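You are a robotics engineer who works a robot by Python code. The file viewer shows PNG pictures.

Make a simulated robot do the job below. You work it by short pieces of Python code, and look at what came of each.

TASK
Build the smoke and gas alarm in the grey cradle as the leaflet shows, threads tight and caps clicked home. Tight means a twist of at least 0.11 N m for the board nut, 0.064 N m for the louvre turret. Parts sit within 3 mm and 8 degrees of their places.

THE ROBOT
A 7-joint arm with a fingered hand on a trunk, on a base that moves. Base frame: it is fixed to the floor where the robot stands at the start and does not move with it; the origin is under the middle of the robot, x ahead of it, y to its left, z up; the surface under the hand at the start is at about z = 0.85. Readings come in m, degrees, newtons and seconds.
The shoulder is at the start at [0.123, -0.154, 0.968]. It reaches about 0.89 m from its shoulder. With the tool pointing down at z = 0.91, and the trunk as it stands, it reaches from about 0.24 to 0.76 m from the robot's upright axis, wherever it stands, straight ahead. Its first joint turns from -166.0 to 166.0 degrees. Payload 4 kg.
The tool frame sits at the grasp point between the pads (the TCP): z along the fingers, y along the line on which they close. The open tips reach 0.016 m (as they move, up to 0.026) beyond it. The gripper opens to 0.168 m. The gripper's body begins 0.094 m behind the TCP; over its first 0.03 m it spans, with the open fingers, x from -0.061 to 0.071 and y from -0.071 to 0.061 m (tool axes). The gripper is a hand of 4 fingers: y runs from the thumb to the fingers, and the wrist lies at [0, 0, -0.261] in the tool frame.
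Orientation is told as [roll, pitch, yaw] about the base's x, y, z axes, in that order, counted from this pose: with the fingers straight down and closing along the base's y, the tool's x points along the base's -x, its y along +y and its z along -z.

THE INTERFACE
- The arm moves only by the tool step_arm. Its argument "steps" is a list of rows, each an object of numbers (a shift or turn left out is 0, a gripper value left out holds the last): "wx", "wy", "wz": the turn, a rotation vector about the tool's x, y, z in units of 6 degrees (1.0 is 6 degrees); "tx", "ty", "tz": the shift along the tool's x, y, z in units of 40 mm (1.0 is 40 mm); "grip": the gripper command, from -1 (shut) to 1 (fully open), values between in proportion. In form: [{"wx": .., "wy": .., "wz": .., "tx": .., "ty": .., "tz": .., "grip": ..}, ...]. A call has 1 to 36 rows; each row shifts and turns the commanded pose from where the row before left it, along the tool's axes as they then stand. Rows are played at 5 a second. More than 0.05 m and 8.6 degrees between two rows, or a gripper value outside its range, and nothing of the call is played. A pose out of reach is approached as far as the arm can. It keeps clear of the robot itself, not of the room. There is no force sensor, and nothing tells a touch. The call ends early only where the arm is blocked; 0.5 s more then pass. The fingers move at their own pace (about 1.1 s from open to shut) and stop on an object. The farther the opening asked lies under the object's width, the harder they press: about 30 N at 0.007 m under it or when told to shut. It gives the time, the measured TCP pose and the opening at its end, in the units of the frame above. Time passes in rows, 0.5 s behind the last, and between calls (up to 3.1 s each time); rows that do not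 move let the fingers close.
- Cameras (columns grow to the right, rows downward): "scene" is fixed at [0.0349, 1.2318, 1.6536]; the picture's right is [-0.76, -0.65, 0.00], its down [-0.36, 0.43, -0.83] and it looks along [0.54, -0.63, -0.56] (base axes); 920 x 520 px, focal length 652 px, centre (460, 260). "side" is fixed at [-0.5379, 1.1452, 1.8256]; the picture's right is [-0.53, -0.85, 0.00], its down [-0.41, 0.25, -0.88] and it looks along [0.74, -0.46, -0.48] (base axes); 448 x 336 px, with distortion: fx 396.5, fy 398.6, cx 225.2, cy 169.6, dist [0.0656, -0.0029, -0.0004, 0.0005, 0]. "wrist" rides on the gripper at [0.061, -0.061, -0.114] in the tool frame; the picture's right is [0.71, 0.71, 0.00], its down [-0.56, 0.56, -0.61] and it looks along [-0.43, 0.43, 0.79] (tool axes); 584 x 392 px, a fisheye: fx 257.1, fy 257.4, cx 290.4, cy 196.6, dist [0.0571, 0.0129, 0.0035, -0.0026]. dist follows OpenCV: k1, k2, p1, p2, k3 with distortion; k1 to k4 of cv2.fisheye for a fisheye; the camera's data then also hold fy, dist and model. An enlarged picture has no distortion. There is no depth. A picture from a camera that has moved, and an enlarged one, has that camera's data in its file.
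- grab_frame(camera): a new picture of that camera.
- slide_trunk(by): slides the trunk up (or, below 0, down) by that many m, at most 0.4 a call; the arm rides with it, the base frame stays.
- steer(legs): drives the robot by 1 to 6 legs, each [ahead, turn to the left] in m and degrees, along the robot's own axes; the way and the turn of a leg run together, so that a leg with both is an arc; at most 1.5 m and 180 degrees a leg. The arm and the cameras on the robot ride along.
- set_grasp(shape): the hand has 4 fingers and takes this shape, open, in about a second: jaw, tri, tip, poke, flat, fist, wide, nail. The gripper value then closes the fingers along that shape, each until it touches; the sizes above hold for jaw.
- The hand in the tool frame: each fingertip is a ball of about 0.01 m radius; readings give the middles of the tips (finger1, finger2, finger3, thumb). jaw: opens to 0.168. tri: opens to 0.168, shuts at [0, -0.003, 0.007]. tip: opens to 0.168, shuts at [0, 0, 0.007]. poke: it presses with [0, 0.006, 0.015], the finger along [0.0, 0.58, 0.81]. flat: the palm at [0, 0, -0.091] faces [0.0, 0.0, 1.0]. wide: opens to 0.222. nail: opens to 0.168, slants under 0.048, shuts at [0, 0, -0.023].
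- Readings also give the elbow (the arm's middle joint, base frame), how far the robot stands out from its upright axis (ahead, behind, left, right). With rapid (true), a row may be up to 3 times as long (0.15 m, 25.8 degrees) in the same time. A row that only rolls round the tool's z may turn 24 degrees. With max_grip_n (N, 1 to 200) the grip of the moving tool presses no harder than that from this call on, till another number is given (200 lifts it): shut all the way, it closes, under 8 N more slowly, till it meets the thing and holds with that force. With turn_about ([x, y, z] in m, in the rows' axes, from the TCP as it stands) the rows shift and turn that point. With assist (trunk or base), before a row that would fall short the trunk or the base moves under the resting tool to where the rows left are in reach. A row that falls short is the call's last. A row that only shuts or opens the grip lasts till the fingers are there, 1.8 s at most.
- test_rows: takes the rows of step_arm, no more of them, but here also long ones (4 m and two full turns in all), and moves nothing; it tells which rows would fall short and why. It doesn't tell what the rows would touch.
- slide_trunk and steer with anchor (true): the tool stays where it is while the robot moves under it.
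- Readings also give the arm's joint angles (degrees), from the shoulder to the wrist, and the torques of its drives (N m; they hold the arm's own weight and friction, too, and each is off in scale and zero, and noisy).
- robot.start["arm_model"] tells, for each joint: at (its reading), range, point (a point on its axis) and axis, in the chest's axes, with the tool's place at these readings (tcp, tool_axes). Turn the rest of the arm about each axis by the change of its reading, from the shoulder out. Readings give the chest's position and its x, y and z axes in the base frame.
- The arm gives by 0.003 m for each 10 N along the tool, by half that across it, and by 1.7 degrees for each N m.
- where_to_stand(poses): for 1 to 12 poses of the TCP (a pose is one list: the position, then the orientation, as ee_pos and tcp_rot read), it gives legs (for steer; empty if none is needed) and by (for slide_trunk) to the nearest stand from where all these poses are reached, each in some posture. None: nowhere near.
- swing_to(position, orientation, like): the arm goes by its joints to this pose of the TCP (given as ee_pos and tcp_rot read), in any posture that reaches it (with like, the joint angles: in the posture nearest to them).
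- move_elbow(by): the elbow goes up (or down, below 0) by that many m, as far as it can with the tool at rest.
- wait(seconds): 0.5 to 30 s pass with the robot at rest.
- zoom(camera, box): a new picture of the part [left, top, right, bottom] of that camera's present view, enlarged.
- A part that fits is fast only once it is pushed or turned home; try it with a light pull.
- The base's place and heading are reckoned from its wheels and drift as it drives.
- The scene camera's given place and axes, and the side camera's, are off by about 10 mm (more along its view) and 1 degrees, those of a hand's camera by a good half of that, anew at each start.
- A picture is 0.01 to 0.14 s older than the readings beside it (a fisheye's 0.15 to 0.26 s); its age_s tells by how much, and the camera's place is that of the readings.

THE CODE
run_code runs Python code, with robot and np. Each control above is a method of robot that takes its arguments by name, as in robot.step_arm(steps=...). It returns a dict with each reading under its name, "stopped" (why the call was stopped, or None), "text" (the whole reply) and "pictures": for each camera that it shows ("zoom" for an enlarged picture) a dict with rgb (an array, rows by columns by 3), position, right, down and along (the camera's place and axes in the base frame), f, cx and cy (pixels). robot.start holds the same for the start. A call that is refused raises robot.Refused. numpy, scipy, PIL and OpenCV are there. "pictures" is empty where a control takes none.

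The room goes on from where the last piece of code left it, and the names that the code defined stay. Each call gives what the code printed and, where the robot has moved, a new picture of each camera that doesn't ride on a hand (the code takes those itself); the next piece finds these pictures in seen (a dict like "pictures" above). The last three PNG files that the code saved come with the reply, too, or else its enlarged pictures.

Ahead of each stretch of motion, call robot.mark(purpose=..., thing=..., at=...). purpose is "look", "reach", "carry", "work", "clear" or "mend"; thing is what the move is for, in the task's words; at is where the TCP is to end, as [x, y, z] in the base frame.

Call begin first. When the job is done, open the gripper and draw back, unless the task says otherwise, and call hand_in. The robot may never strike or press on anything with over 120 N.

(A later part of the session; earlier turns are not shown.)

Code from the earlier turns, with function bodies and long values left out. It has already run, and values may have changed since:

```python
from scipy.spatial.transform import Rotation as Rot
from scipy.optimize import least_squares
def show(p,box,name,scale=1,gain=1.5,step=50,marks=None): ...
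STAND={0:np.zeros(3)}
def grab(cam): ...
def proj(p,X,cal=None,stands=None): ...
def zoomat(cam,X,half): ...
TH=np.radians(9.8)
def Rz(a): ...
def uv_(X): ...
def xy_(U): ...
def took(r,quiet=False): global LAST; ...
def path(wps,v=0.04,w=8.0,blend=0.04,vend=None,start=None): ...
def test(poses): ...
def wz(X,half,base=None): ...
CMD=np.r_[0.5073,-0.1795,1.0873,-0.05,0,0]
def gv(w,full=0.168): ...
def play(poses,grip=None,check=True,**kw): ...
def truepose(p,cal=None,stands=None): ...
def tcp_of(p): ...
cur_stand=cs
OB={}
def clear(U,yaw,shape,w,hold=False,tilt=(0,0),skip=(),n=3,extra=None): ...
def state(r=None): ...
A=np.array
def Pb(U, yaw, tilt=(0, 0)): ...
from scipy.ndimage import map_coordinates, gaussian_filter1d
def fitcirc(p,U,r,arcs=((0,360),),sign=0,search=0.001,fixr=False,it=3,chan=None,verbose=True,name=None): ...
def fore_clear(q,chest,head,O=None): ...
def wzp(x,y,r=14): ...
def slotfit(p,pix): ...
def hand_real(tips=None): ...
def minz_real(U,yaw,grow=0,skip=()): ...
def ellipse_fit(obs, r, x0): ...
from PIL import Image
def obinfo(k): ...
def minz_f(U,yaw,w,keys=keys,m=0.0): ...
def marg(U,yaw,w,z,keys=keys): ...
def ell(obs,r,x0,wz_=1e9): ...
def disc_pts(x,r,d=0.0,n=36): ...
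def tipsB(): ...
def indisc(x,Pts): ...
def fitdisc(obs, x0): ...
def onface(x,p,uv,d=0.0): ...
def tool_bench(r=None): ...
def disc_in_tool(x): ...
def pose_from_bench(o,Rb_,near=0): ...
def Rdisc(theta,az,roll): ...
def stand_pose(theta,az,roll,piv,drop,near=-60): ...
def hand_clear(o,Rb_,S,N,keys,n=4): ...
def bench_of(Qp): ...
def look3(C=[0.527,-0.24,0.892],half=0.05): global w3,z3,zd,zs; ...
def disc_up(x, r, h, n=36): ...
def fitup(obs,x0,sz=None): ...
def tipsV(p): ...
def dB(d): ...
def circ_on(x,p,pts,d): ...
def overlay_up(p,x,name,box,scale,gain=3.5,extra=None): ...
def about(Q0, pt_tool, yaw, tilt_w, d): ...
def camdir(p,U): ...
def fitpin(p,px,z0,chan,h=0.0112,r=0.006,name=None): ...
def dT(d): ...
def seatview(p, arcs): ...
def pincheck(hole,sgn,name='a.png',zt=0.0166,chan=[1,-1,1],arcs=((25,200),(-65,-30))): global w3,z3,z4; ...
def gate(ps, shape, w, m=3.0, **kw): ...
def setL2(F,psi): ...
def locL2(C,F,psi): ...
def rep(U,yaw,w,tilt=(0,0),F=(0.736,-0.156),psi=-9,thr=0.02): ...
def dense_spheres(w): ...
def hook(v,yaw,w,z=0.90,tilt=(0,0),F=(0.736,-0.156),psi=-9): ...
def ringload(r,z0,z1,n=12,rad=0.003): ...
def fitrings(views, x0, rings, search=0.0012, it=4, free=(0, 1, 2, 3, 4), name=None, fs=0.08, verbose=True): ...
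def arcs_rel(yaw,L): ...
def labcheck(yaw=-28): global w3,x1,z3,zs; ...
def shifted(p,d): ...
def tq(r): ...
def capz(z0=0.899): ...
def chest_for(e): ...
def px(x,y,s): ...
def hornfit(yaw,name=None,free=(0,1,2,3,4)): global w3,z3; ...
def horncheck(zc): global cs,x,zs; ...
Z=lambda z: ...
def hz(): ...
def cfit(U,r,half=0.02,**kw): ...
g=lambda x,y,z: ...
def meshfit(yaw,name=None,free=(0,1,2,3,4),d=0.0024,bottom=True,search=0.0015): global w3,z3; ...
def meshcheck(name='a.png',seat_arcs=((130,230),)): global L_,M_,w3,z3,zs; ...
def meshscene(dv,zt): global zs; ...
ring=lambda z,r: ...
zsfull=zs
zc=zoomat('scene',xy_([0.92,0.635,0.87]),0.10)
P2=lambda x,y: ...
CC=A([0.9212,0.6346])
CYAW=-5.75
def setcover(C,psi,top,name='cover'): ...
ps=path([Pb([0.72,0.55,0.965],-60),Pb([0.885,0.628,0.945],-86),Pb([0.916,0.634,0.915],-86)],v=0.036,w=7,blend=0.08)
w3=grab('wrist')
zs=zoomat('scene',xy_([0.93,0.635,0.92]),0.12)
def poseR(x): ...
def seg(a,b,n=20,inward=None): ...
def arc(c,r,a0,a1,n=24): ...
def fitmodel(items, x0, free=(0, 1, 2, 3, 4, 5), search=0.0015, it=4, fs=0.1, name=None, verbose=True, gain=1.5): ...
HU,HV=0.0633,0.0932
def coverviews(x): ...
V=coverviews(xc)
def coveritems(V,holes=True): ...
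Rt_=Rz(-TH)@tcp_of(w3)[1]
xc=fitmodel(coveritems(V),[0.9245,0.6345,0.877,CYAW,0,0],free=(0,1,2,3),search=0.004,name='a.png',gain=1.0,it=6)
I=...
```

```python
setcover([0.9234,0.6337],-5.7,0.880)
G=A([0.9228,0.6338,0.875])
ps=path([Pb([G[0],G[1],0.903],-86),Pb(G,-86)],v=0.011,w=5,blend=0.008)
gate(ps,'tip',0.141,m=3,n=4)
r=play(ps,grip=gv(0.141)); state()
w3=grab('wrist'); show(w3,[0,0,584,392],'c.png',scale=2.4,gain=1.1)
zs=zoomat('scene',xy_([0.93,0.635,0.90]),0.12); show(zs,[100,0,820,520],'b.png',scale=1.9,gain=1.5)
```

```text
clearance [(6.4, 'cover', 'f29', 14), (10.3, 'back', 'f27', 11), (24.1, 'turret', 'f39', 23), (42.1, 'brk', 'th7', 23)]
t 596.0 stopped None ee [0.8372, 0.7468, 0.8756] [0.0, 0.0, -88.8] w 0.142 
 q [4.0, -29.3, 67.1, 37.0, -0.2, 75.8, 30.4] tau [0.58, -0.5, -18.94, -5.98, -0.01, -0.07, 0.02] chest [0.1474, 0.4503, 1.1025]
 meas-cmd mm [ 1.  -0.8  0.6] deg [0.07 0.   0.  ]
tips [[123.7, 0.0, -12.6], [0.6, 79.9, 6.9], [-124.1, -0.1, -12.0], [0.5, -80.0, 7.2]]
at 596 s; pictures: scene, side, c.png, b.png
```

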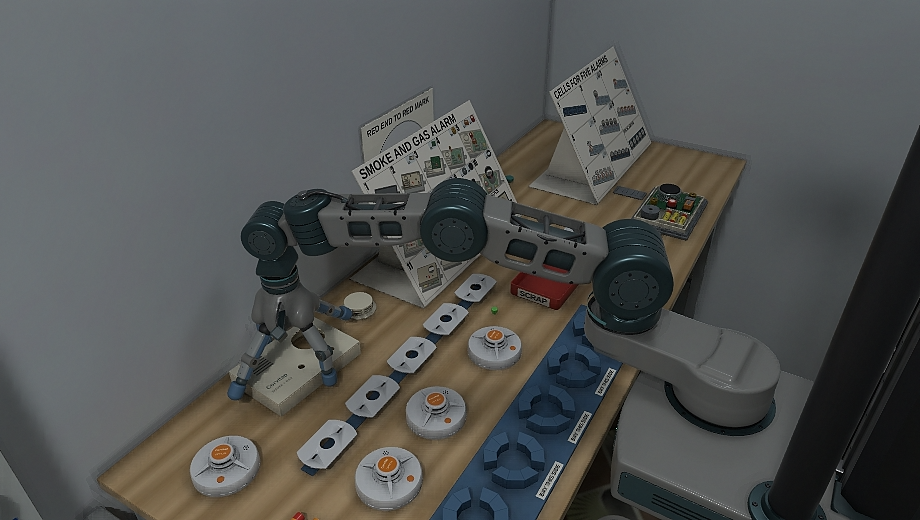

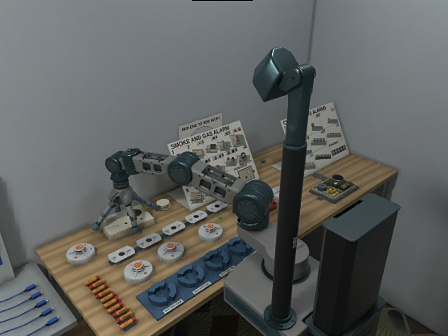

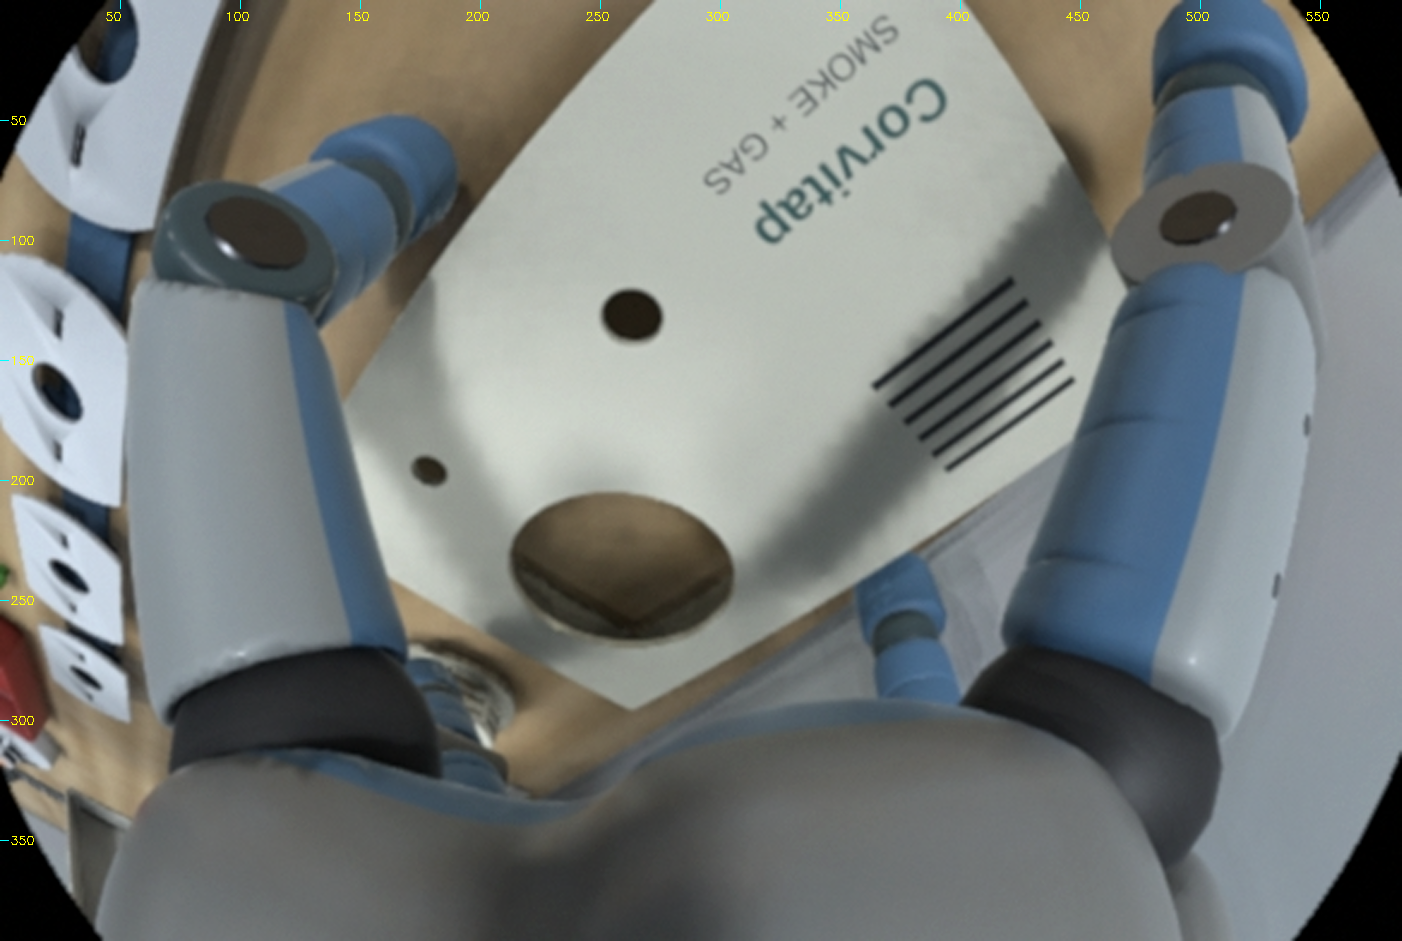

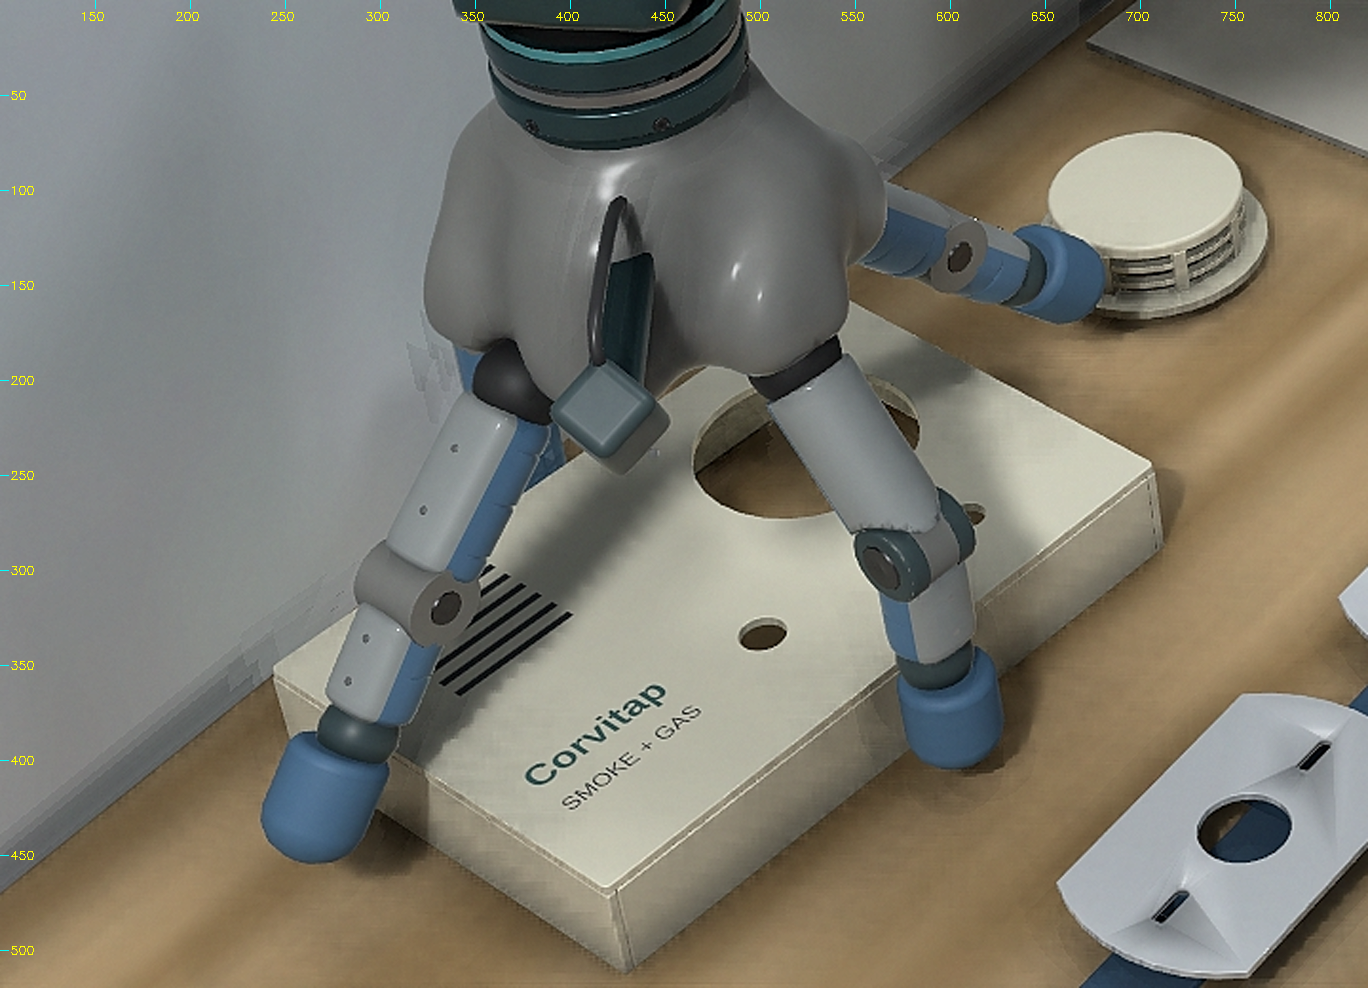

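```python
r=play([CMD]*7,grip=-1,max_grip_n=14); state()
robot.mark(purpose='carry',thing='cover',at=xy_([0.5075,-0.222,0.89]).tolist())
r=play([CMD+dB([0,0,0.004]),CMD+dB([-0.001,0,0.012]),CMD+dB([-0.005,0,0.025])]); state()
w3=grab('wrist'); show(w3,[0,0,584,392],'c.png',scale=2.4,gain=1.1)
zs=zoomat('scene',xy_([0.92,0.635,0.91]),0.12); show(zs,[100,0,820,520],'b.png',scale=1.9,gain=1.5)
```

```text
t 598.6 stopped None ee [0.8374, 0.7468, 0.8756] [0.1, 0.0, -88.8] w 0.1212 
 q [4.1, -29.4, 67.1, 37.0, -0.2, 75.8, 30.4] tau [0.36, -0.08, -18.7, -6.24, -0.1, 0.04, 0.05] chest [0.1475, 0.4504, 1.1025]
 meas-cmd mm [ 1.2 -0.8  0.6] deg [ 0.07  0.   -0.1 ]
tips [[107.0, 0.5, 1.0], [0.7, 71.8, 7.0], [-106.5, -0.2, -0.5], [-0.3, -68.5, 6.9]]
t 599.7 stopped None ee [0.8318, 0.7458, 0.9008] [0.0, 0.0, -88.8] w 0.1212 
 q [4.7, -30.3, 63.7, 38.4, -0.2, 77.9, 30.7] tau [-0.1, 0.26, -19.13, -6.61, -0.15, 0.08, -0.01] chest [0.1477, 0.4505, 1.1025]
 meas-cmd mm [ 0.5 -1.2  0.8] deg [0.07 0.   0.  ]
tips [[106.8, 0.1, 1.0], [0.7, 71.8, 7.0], [-104.6, 0.1, 1.9], [-0.3, -68.5, 6.9]]
at 600 s; pictures: scene, side, c.png, b.png
```

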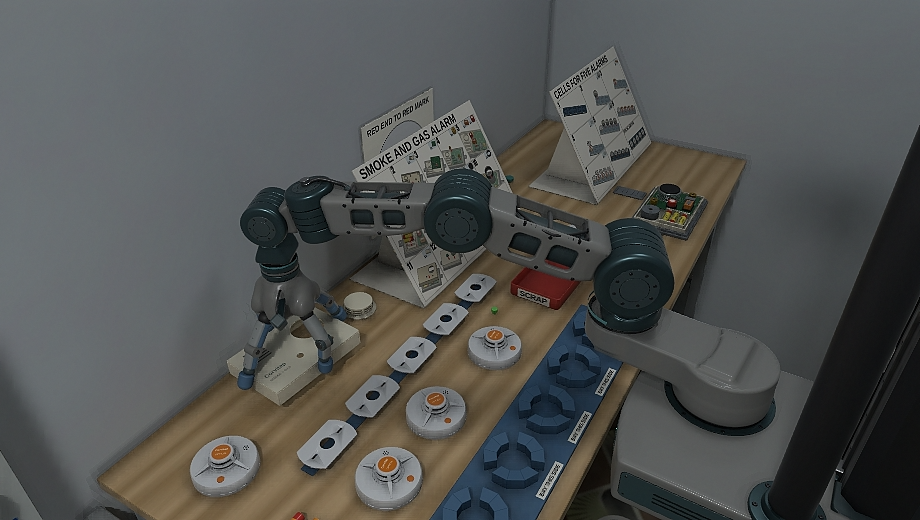

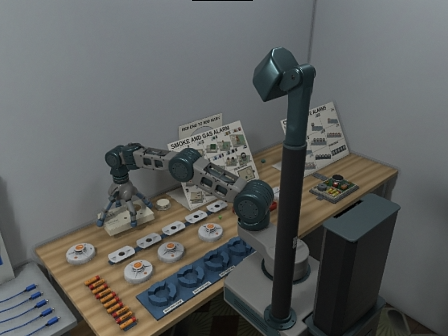

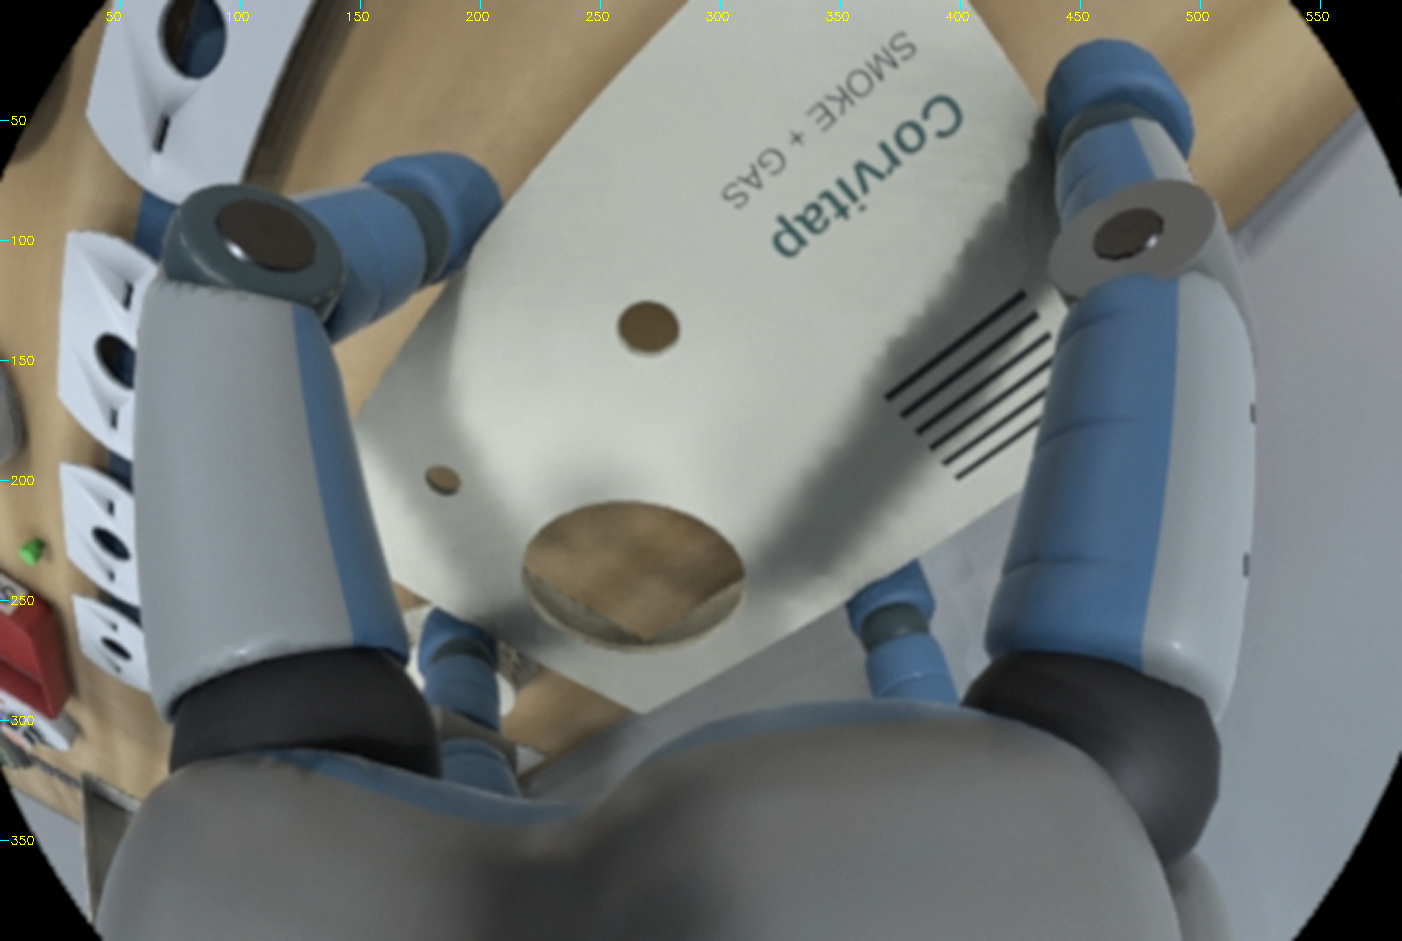

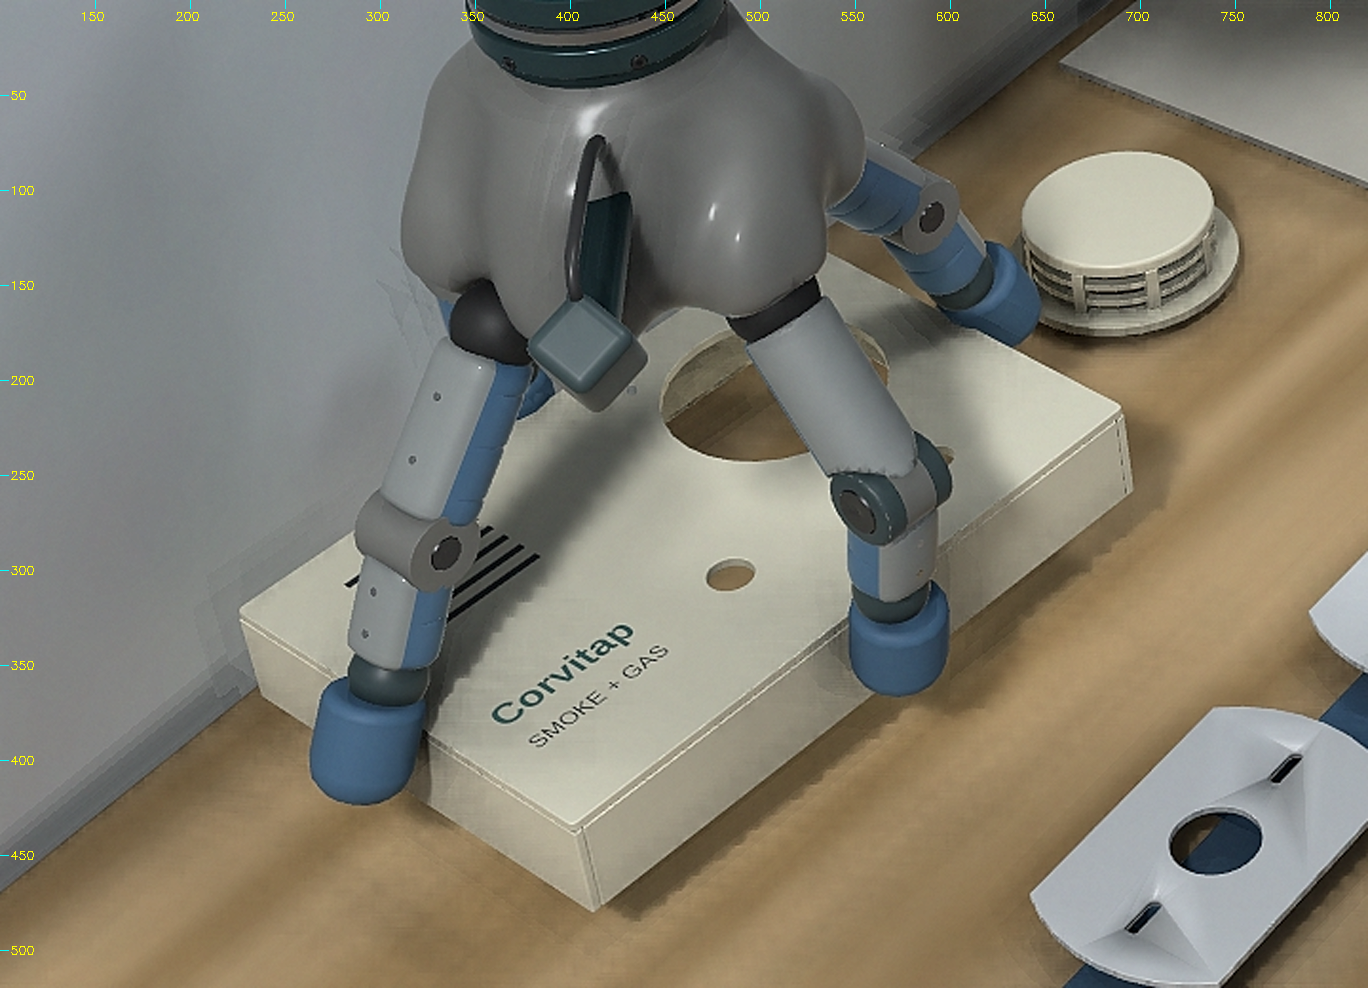

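```python
HB=A([0.0175,-0.0446,0]); HT=A([-0.0281,0.0121,0]); HG=A([-0.0381,-0.0494,0])
def coverfit(x0,name=None,search=0.002):
    global w3,V
    w3=grab('wrist'); x0=A(x0,float); R_=poseR(x0)
    V=[wz(xy_(x0[:3]+R_@A(c)),h,w3) for c,h in (([-0.045,-0.04,0],0.035),([0.03,-0.06,0],0.05),([-0.02,0.08,0],0.035),([-0.045,0.03,0],0.035),([0.06,0.02,0],0.03))]
    b=(0,0,1)
    I=[(V[0],seg([-HU,-0.022,0],[-HU,-0.045,0]),0),(V[0],arc(HG,0.0044,30,220,12),-1),(V[1],seg([0.028,-HV,0],[0.058,-HV,0]),0),(V[1],seg([HU,-0.088,0],[HU,-0.03,0]),0),(V[1],arc(HB,0.0296,40,210),-1),
       (V[2],seg([-0.018,HV,0],[-0.032,HV,0]),0),(V[3],seg([-HU,0.055,0],[-HU,0.02,0]),0),(V[3],arc(HT,0.00587,30,220,16),-1),(V[4],seg([HU,0.015,0],[HU,0.035,0]),0)]
    I=[(p,e,-s) for p,e,s in I]
    x=fitmodel(I,x0,search=search,name=name,gain=1.1,it=5)
    t,Rt_=tcp_of(w3); o=(xy_(x[:3])-t)@Rt_; Rr=Rt_.T@Rz(TH)@poseR(x); print(' in tool',(o*1000).round(2),'rel rot',np.degrees(Rot.from_matrix(Rr@A([[0,1,0],[1,0,0],[0,0,-1.]]).T).as_rotvec()).round(2))
    return x,o,Rr
T1=uv_(tcp_of(w3)[0])
xh,oC,RC=coverfit(np.r_[T1+[0.0017,0,0.004],-5.7,0,0],'a.png',search=0.003)
```

```text
pose [0.91971 0.63334 0.90656] [-5.6   0.14 -0.07] med 0.027 per edge [0.0, -0.02, 0.0, -0.0, 0.06, -0.0, -0.0, -0.05, 0.0]
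 in tool [ 1.06  1.92 -5.91] rel rot [ 0.15 -0.13 -0.06]
at 600 s; pictures: a.png
```

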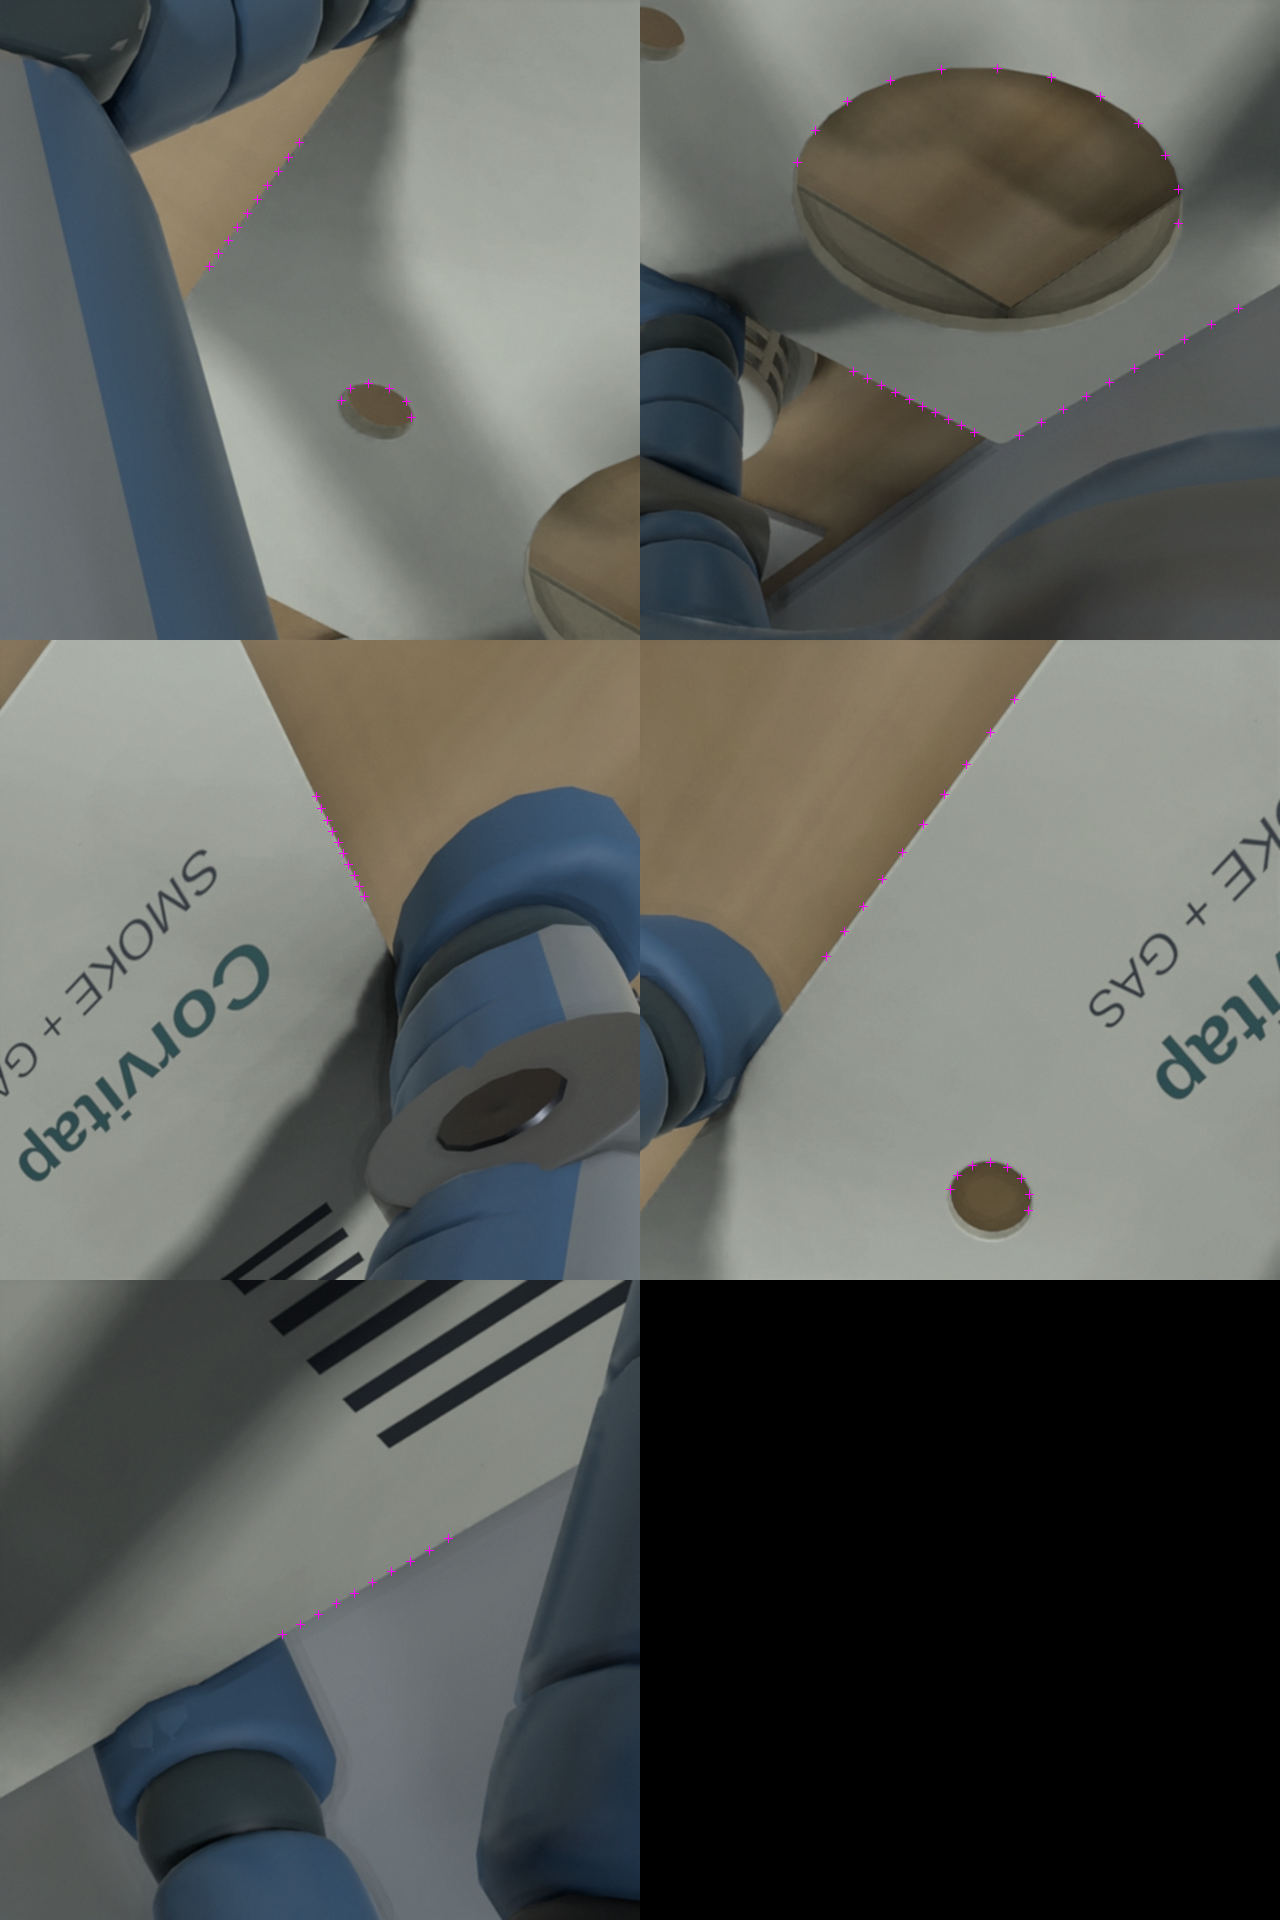

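```python
OB.pop('cover',None)
def coverload(rad=0.003):
    L=[]
    for z in (-0.003,-0.0268):
        for a in np.linspace(-1,1,9): L+=[[a*(HU-rad),s*(HV-rad),z] for s in (-1,1)]
        for a in np.linspace(-1,1,13): L+=[[s*(HU-rad),a*(HV-rad),z] for s in (-1,1)]
    L=oC+A(L)@RC.T; return np.c_[L,np.full(len(L),rad)]
ld=coverload()
def coverpose(C,psi=0):
    # hand pose that puts the cover's top centre at bench C
    yaw=-80.2+psi-0.06; Q=Pb(C,yaw); o,Rb_=bench_of(Q); return Pb(A(C)-Rb_@oC,yaw)
ps=path([Pb([0.865,0.628,0.945],-85),Pb([0.70,0.50,0.956],-83),Pb([0.575,0.10,0.956],-81),coverpose([0.5075,-0.222,0.958]),coverpose([0.5075,-0.222,0.937])],v=0.034,w=6,blend=0.09)
print(len(ps)); gate(ps,'tip',0.122,m=8,hold=True,extra=ld,n=6); t=test(ps+[coverpose([0.5075,-0.222,0.915]),coverpose([0.5075,-0.222,0.89])])
```

```text
33
clearance [(19.8, 'meshS', 'load', 131), (19.9, 'back', 'f23', 0), (20.0, 'labS', 'load', 131), (24.8, 'hornS', 'load', 131), (24.8, 'orangeS', 'load', 131), (34.8, 'blueT', 'load', 122)]
every row is in reach
fingertips at the last pose, as now bent (base frame): [[0.514, -0.049, 0.883], [0.598, -0.145, 0.877], [0.539, -0.257, 0.882], [0.459, -0.162, 0.878]]
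at 600 s; pictures: scene, side
```

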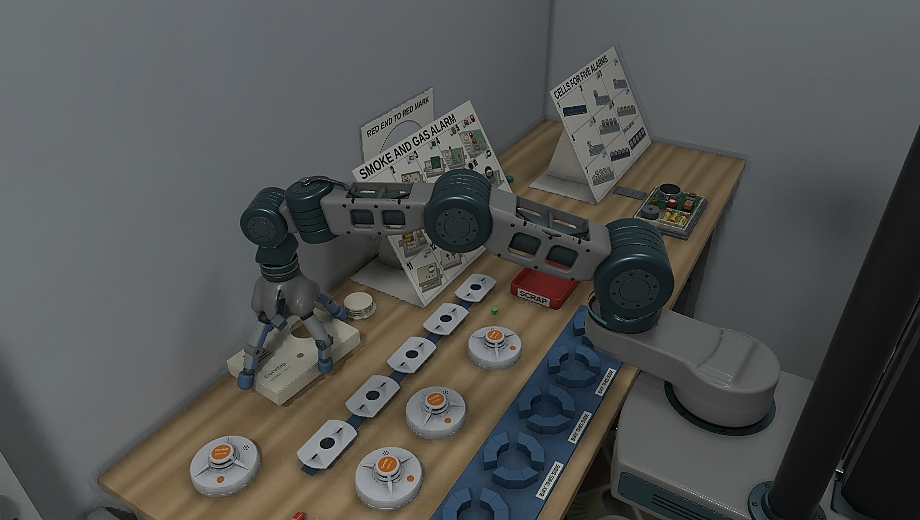

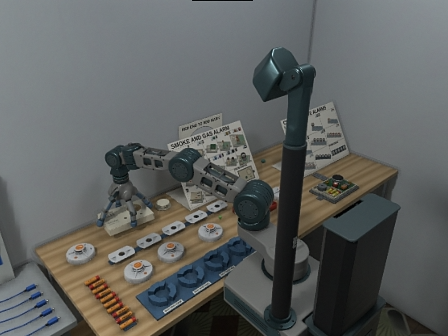

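```python
r=play(ps); state()
w3=grab('wrist'); show(w3,[0,0,584,392],'c.png',scale=2.4,gain=1.1)
zs=zoomat('scene',xy_([0.51,-0.222,0.9]),0.075); show(zs,[150,0,770,520],'b.png',scale=2.1,gain=1.6)
zd=zoomat('side',xy_([0.51,-0.222,0.9]),0.075); show(zd,[0,0,448,336],'a.png',scale=3,gain=1.6)
```

```text
t 606.7 stopped None ee [0.5256, -0.1529, 0.9315] [0.1, 0.0, -83.3] w 0.1208 
 q [81.9, -17.1, 57.6, 43.6, -1.1, 78.7, -64.2] tau [0.6, -0.44, -18.63, -6.35, 0.02, -0.06, -0.04] chest [0.148, 0.4484, 1.1035]
 meas-cmd mm [0.1 0.4 0.4] deg [-0.17  0.01 -0.1 ]
tips [[106.8, 0.1, 1.0], [0.7, 71.8, 7.0], [-104.8, -0.4, 1.1], [-0.3, -68.5, 6.9]]
at 607 s; pictures: scene, side, c.png, b.png, a.png
```

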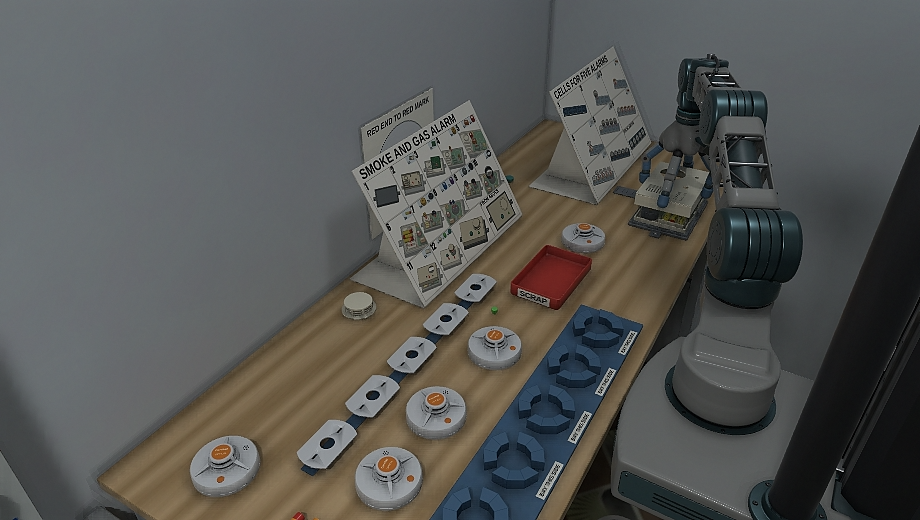

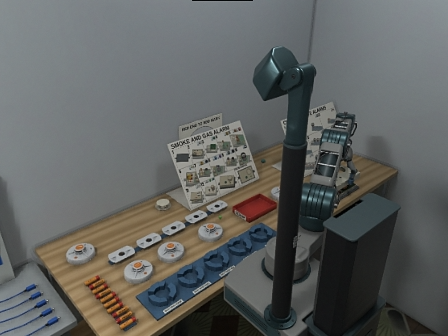

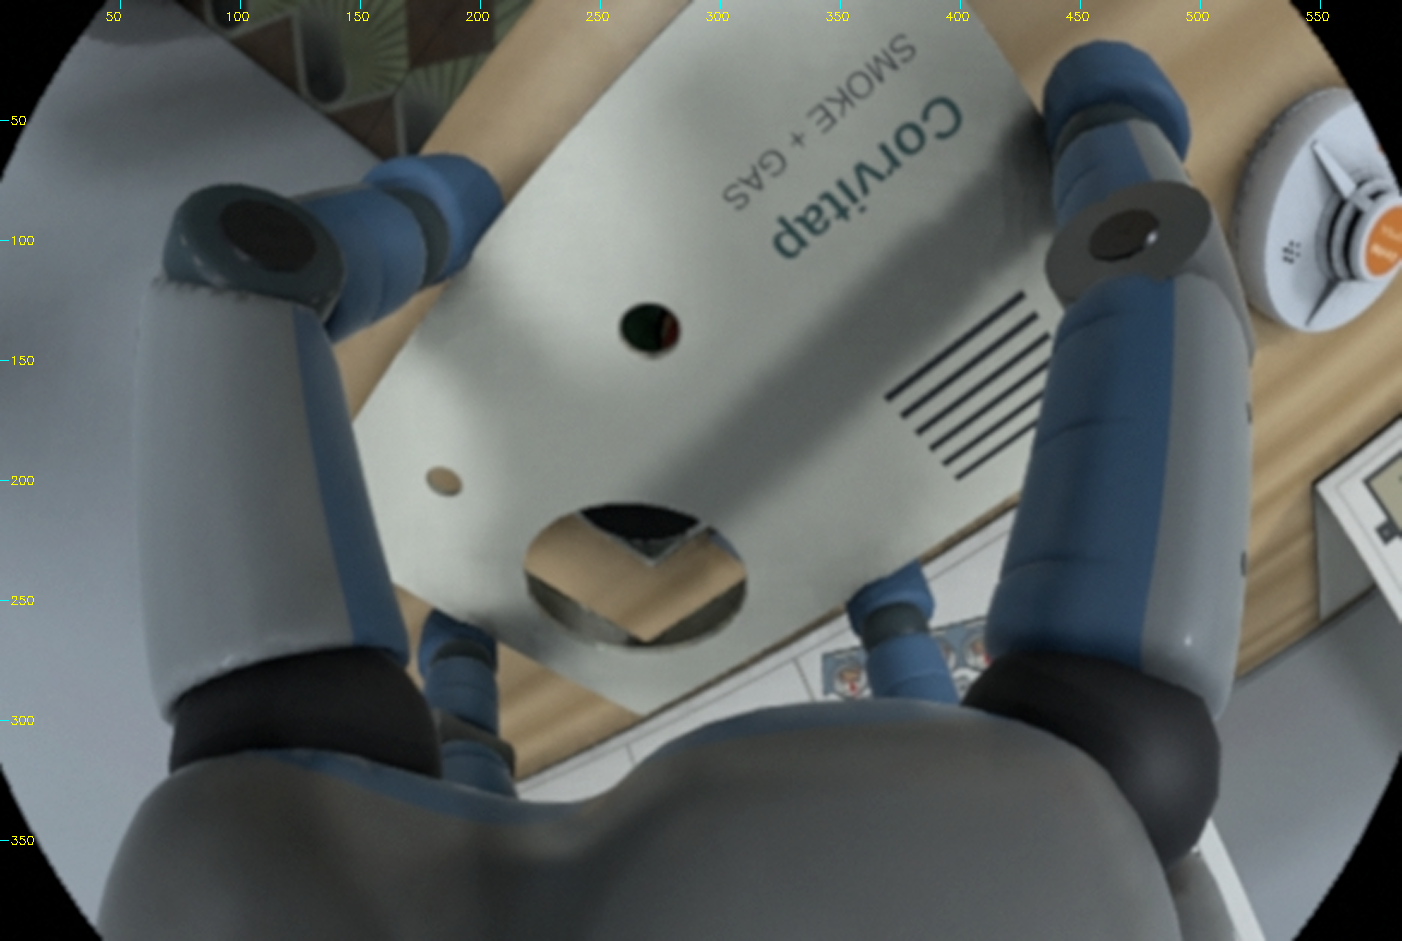

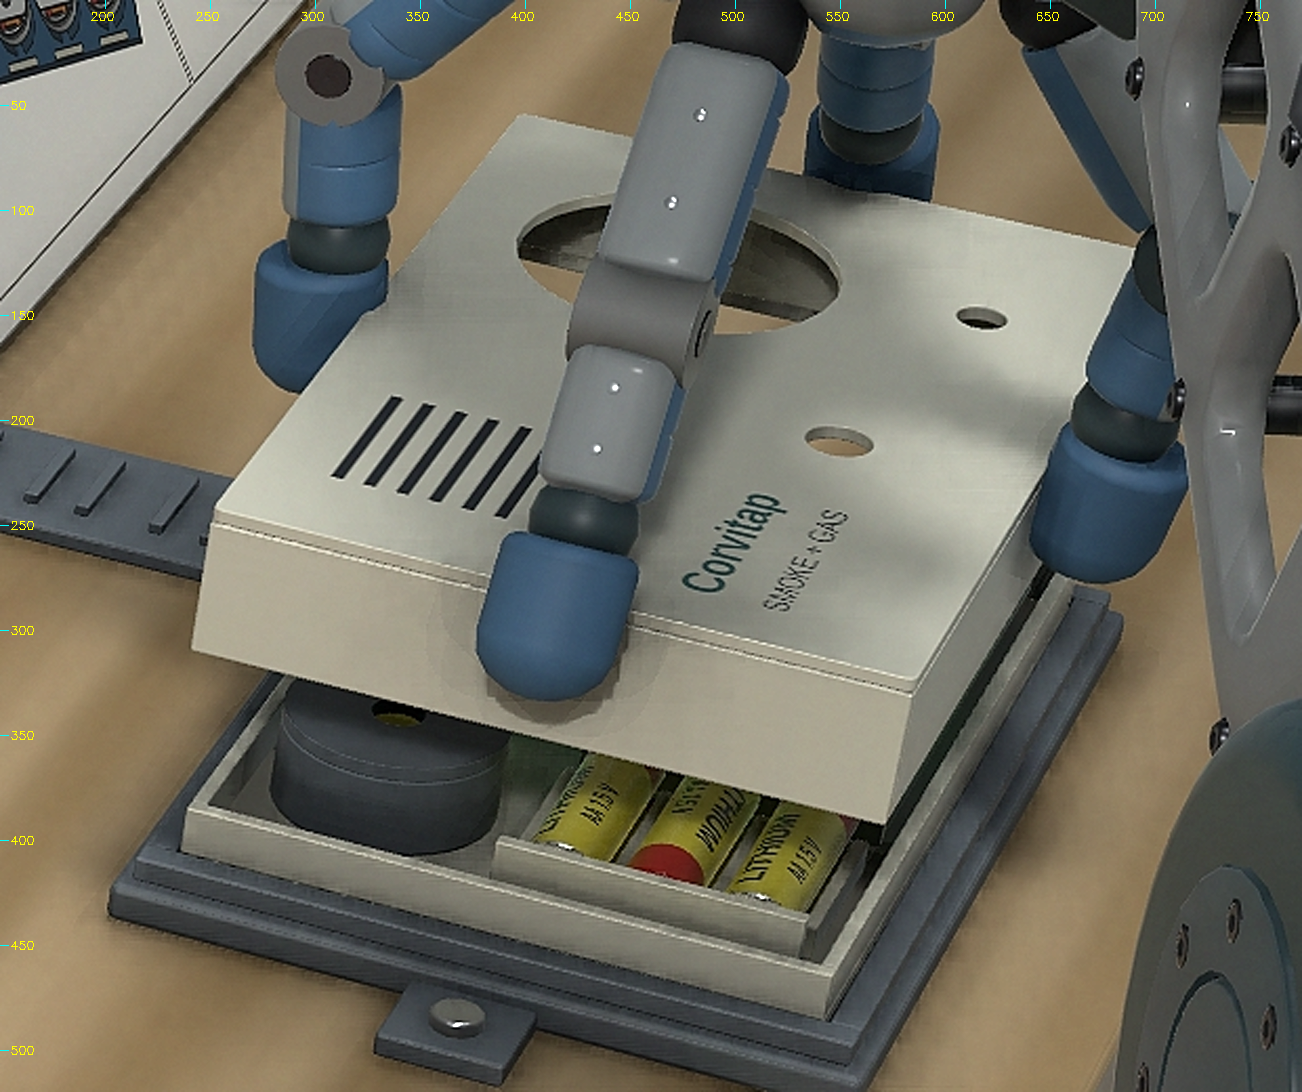

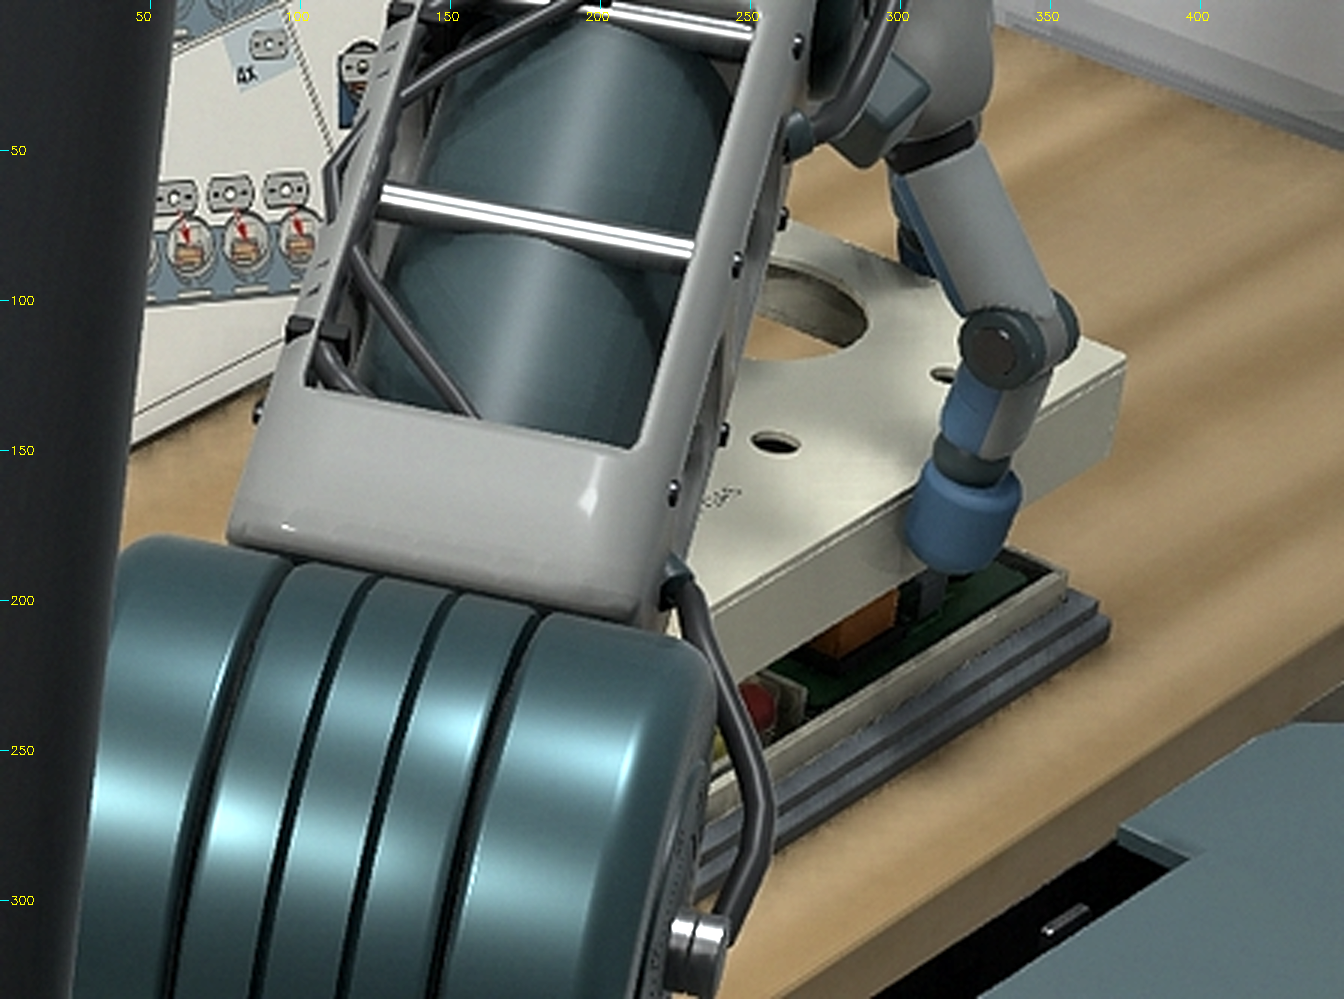

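```python
hu,hv=0.060,0.090
Ih=[(zsfull,seg([-hu,0.085,0],[-hu,-0.085,0],30),0),(zsfull,seg([hu,-0.085,0],[hu,0.085,0],30),0),(zsfull,seg([0.055,hv,0],[-0.055,hv,0],20),0),(zsfull,seg([-0.055,-hv,0],[-0.04,-hv,0],6),0),(zsfull,seg([0.052,-hv,0],[0.058,-hv,0],4),0)]
Hs=fitmodel(Ih,[0.5075,-0.2205,0.8747,0,0,0],free=(0,1,3),search=0.0012,name='a.png')
show(zsfull,[230,130,690,430],'a.png',scale=3,gain=1.7,marks=np.vstack([proj(zsfull,(Hs[:3]+e[0]@poseR(Hs).T)@Rz(TH).T) for _,e,_ in Ih]))
zhole=wz(xy_([0.535,-0.28,0.925]),0.035,w3); show(zhole,[0,0,2000,2000],'c.png',scale=2,gain=2.2)
T1=uv_(tcp_of(w3)[0]); xw,o1,R1=coverfit(np.r_[T1+[0.0019,0.001,0.006],0,0,0])
```

```text
pose [ 0.50695 -0.22183  0.8747 ] [-0.24  0.    0.  ] med 0.126 per edge [0.45, 0.05, -0.01, -0.14, 0.33]
pose [ 0.50837 -0.22222  0.93838] [-0.27 -0.07 -0.34] med 0.037 per edge [-0.05, -0.03, 0.04, -0.88, 0.07, 0.0, 0.0, 0.02, 0.0]
 in tool [ 0.89  2.27 -5.84] rel rot [ 0.2  -0.41 -0.05]
at 607 s; pictures: a.png, c.png
```

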